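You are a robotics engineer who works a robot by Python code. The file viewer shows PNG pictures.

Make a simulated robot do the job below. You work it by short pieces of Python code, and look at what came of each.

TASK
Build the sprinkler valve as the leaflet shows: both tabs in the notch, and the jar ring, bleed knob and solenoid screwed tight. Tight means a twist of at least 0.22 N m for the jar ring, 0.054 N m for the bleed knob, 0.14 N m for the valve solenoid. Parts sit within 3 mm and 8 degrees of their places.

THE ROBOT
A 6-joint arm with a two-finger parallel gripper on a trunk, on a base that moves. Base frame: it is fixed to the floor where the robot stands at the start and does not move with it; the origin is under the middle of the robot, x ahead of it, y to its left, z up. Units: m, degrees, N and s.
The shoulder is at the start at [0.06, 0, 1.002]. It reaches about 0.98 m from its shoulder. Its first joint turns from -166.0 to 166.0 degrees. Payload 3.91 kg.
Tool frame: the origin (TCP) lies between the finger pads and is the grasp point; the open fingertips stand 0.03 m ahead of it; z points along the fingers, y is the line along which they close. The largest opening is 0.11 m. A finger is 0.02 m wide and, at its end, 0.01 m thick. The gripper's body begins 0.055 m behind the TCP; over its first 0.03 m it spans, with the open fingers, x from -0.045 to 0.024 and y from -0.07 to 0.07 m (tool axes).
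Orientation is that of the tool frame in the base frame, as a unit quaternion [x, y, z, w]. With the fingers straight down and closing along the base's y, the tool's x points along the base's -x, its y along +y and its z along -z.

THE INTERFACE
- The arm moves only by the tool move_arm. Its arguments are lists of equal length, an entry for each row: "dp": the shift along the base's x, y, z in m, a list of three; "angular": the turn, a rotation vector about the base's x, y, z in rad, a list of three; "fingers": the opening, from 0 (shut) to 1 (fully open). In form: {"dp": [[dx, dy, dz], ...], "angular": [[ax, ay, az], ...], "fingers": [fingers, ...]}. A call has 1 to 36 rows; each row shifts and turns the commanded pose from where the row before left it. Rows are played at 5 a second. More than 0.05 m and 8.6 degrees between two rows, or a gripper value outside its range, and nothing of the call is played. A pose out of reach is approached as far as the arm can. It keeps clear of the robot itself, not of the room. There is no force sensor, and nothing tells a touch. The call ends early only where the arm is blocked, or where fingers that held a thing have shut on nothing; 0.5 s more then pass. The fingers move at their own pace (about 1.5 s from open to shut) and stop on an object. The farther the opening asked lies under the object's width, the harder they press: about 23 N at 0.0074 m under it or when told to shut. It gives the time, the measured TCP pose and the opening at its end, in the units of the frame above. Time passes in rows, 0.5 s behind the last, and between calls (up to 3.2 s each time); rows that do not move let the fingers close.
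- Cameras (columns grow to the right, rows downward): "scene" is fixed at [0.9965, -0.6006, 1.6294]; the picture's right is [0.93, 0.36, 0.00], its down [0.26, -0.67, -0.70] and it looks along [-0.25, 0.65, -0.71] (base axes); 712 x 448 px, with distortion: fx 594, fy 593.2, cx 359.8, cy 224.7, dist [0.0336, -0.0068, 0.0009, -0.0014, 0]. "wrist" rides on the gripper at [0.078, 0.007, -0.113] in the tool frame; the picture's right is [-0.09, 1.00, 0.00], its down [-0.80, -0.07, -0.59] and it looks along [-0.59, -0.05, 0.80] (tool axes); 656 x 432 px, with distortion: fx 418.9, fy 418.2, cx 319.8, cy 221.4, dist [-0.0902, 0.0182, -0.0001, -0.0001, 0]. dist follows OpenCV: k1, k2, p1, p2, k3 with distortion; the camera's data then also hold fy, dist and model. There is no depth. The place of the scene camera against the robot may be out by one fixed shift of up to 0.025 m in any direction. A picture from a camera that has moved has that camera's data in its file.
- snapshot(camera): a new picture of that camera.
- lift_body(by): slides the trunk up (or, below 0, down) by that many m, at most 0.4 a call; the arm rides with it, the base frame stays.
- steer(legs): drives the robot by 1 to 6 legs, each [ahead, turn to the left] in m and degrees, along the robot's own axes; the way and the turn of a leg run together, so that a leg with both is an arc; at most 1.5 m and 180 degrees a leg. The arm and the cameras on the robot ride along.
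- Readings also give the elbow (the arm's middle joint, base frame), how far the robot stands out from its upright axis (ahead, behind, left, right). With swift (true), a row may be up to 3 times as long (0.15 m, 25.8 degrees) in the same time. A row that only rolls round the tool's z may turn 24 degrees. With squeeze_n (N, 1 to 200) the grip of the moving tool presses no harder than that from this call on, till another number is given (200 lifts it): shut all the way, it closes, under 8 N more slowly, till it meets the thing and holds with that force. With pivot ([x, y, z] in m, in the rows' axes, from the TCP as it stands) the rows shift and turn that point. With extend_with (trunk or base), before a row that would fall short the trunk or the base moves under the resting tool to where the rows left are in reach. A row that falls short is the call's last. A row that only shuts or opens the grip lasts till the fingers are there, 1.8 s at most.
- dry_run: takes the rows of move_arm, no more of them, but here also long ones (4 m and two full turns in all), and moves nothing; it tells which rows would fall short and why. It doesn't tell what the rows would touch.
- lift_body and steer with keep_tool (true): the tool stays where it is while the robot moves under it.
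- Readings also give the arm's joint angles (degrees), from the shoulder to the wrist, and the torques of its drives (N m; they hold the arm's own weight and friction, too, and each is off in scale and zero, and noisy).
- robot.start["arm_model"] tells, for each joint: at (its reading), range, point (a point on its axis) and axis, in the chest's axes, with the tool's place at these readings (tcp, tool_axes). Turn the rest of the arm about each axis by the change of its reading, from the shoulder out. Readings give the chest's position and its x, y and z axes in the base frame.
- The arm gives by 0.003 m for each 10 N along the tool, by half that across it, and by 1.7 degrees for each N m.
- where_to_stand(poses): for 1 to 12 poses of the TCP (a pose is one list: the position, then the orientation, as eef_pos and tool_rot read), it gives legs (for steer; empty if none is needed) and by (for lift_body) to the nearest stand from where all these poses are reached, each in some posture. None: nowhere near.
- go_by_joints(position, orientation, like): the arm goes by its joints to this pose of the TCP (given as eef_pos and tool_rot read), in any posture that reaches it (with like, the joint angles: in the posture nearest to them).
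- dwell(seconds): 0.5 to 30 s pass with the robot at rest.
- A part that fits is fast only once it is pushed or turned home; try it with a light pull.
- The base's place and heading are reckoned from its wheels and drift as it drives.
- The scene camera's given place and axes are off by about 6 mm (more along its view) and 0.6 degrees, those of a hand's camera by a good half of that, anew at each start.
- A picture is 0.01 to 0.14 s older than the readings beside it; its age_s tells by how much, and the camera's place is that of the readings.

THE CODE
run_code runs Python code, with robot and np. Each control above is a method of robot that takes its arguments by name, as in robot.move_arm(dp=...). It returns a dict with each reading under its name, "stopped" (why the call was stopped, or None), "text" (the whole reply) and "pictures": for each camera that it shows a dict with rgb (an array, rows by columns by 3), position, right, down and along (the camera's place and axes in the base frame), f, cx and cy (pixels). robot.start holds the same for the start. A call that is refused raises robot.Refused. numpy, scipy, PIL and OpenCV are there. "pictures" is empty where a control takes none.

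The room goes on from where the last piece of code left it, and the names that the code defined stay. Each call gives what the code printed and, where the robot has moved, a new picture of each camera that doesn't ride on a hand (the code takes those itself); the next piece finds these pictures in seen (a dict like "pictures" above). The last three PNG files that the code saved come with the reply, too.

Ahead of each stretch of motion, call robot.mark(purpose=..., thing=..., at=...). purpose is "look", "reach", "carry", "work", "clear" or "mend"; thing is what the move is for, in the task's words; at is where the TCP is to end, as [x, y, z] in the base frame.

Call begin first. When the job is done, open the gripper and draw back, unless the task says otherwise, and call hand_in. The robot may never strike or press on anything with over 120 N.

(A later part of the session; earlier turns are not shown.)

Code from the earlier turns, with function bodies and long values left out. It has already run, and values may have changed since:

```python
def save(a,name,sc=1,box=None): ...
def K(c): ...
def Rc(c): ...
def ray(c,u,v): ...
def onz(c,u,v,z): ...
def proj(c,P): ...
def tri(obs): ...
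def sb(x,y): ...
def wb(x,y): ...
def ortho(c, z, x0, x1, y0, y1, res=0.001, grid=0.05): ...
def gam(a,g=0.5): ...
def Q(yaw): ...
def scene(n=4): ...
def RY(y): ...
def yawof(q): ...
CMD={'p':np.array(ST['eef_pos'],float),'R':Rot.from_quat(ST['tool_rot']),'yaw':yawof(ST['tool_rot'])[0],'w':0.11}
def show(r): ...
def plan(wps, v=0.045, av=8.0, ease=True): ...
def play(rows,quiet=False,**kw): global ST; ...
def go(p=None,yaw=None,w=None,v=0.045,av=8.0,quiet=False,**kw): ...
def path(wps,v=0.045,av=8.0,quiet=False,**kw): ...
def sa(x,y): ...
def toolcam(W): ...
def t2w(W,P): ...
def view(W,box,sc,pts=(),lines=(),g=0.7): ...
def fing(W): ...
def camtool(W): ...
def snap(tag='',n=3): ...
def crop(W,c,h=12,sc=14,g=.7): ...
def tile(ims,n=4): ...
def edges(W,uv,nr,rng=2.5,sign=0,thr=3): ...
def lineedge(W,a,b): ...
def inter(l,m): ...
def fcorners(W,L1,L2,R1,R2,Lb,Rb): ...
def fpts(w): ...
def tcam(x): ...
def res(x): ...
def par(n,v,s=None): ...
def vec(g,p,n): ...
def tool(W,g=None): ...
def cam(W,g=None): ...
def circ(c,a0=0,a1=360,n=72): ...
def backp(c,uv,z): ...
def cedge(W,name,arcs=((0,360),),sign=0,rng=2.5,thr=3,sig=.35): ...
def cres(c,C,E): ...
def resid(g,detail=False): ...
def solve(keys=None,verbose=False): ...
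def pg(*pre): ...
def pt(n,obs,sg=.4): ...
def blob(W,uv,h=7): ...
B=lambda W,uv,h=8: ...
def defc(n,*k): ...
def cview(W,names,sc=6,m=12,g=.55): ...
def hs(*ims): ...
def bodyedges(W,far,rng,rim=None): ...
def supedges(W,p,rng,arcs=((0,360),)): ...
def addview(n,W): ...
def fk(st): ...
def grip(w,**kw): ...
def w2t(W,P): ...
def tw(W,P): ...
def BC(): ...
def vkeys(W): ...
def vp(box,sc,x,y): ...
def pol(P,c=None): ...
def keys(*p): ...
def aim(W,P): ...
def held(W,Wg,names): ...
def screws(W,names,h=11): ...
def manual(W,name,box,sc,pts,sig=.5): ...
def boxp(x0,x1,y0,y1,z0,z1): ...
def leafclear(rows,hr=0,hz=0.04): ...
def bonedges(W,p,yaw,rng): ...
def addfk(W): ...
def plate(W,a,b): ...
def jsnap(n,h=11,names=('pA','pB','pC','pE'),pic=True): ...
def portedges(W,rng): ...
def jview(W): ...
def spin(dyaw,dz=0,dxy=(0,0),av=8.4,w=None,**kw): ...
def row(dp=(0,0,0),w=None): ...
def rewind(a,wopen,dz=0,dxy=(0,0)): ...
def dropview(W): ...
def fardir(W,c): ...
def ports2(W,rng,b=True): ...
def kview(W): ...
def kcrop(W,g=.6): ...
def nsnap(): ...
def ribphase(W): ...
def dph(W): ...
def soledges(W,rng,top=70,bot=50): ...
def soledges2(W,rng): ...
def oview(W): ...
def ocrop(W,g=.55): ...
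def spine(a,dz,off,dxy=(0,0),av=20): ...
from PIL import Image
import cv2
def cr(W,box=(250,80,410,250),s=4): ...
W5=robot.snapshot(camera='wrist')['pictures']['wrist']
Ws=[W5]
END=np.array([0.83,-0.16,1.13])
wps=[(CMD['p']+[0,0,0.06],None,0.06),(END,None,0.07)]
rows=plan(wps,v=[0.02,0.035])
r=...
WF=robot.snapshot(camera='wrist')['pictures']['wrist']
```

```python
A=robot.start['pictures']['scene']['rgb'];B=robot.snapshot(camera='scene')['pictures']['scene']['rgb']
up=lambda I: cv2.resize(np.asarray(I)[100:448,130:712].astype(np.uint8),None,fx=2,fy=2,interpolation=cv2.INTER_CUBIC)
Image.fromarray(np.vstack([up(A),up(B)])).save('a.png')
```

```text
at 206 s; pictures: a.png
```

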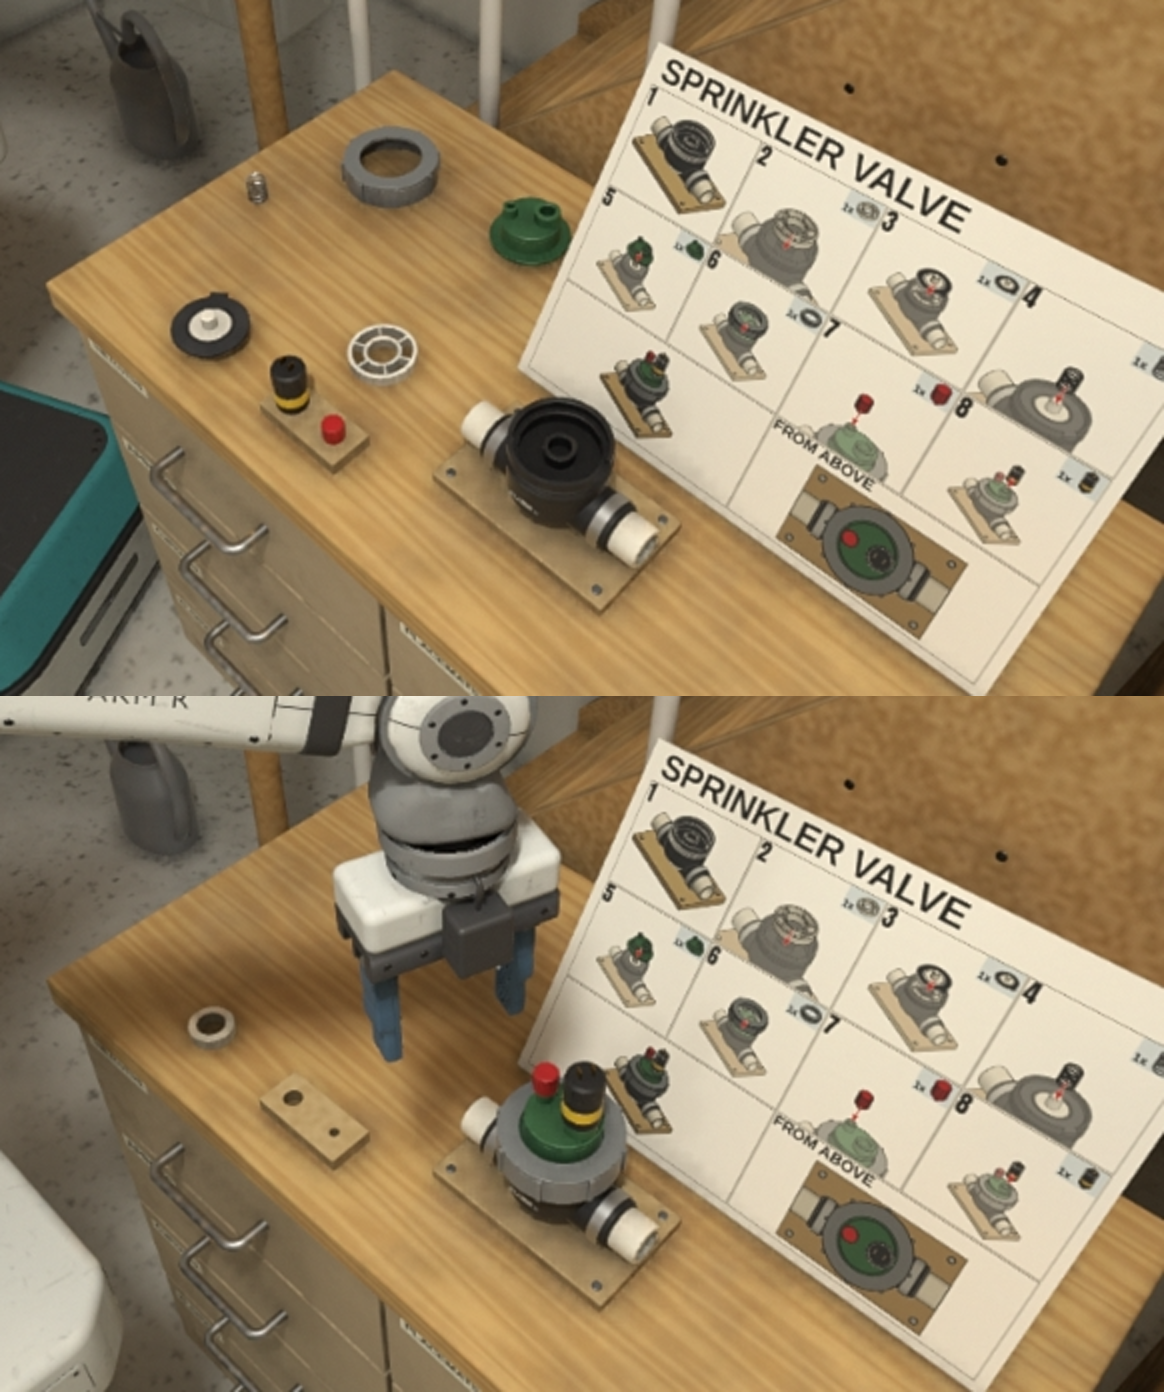

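Request:
hand_in()

```text
Handed in.
```

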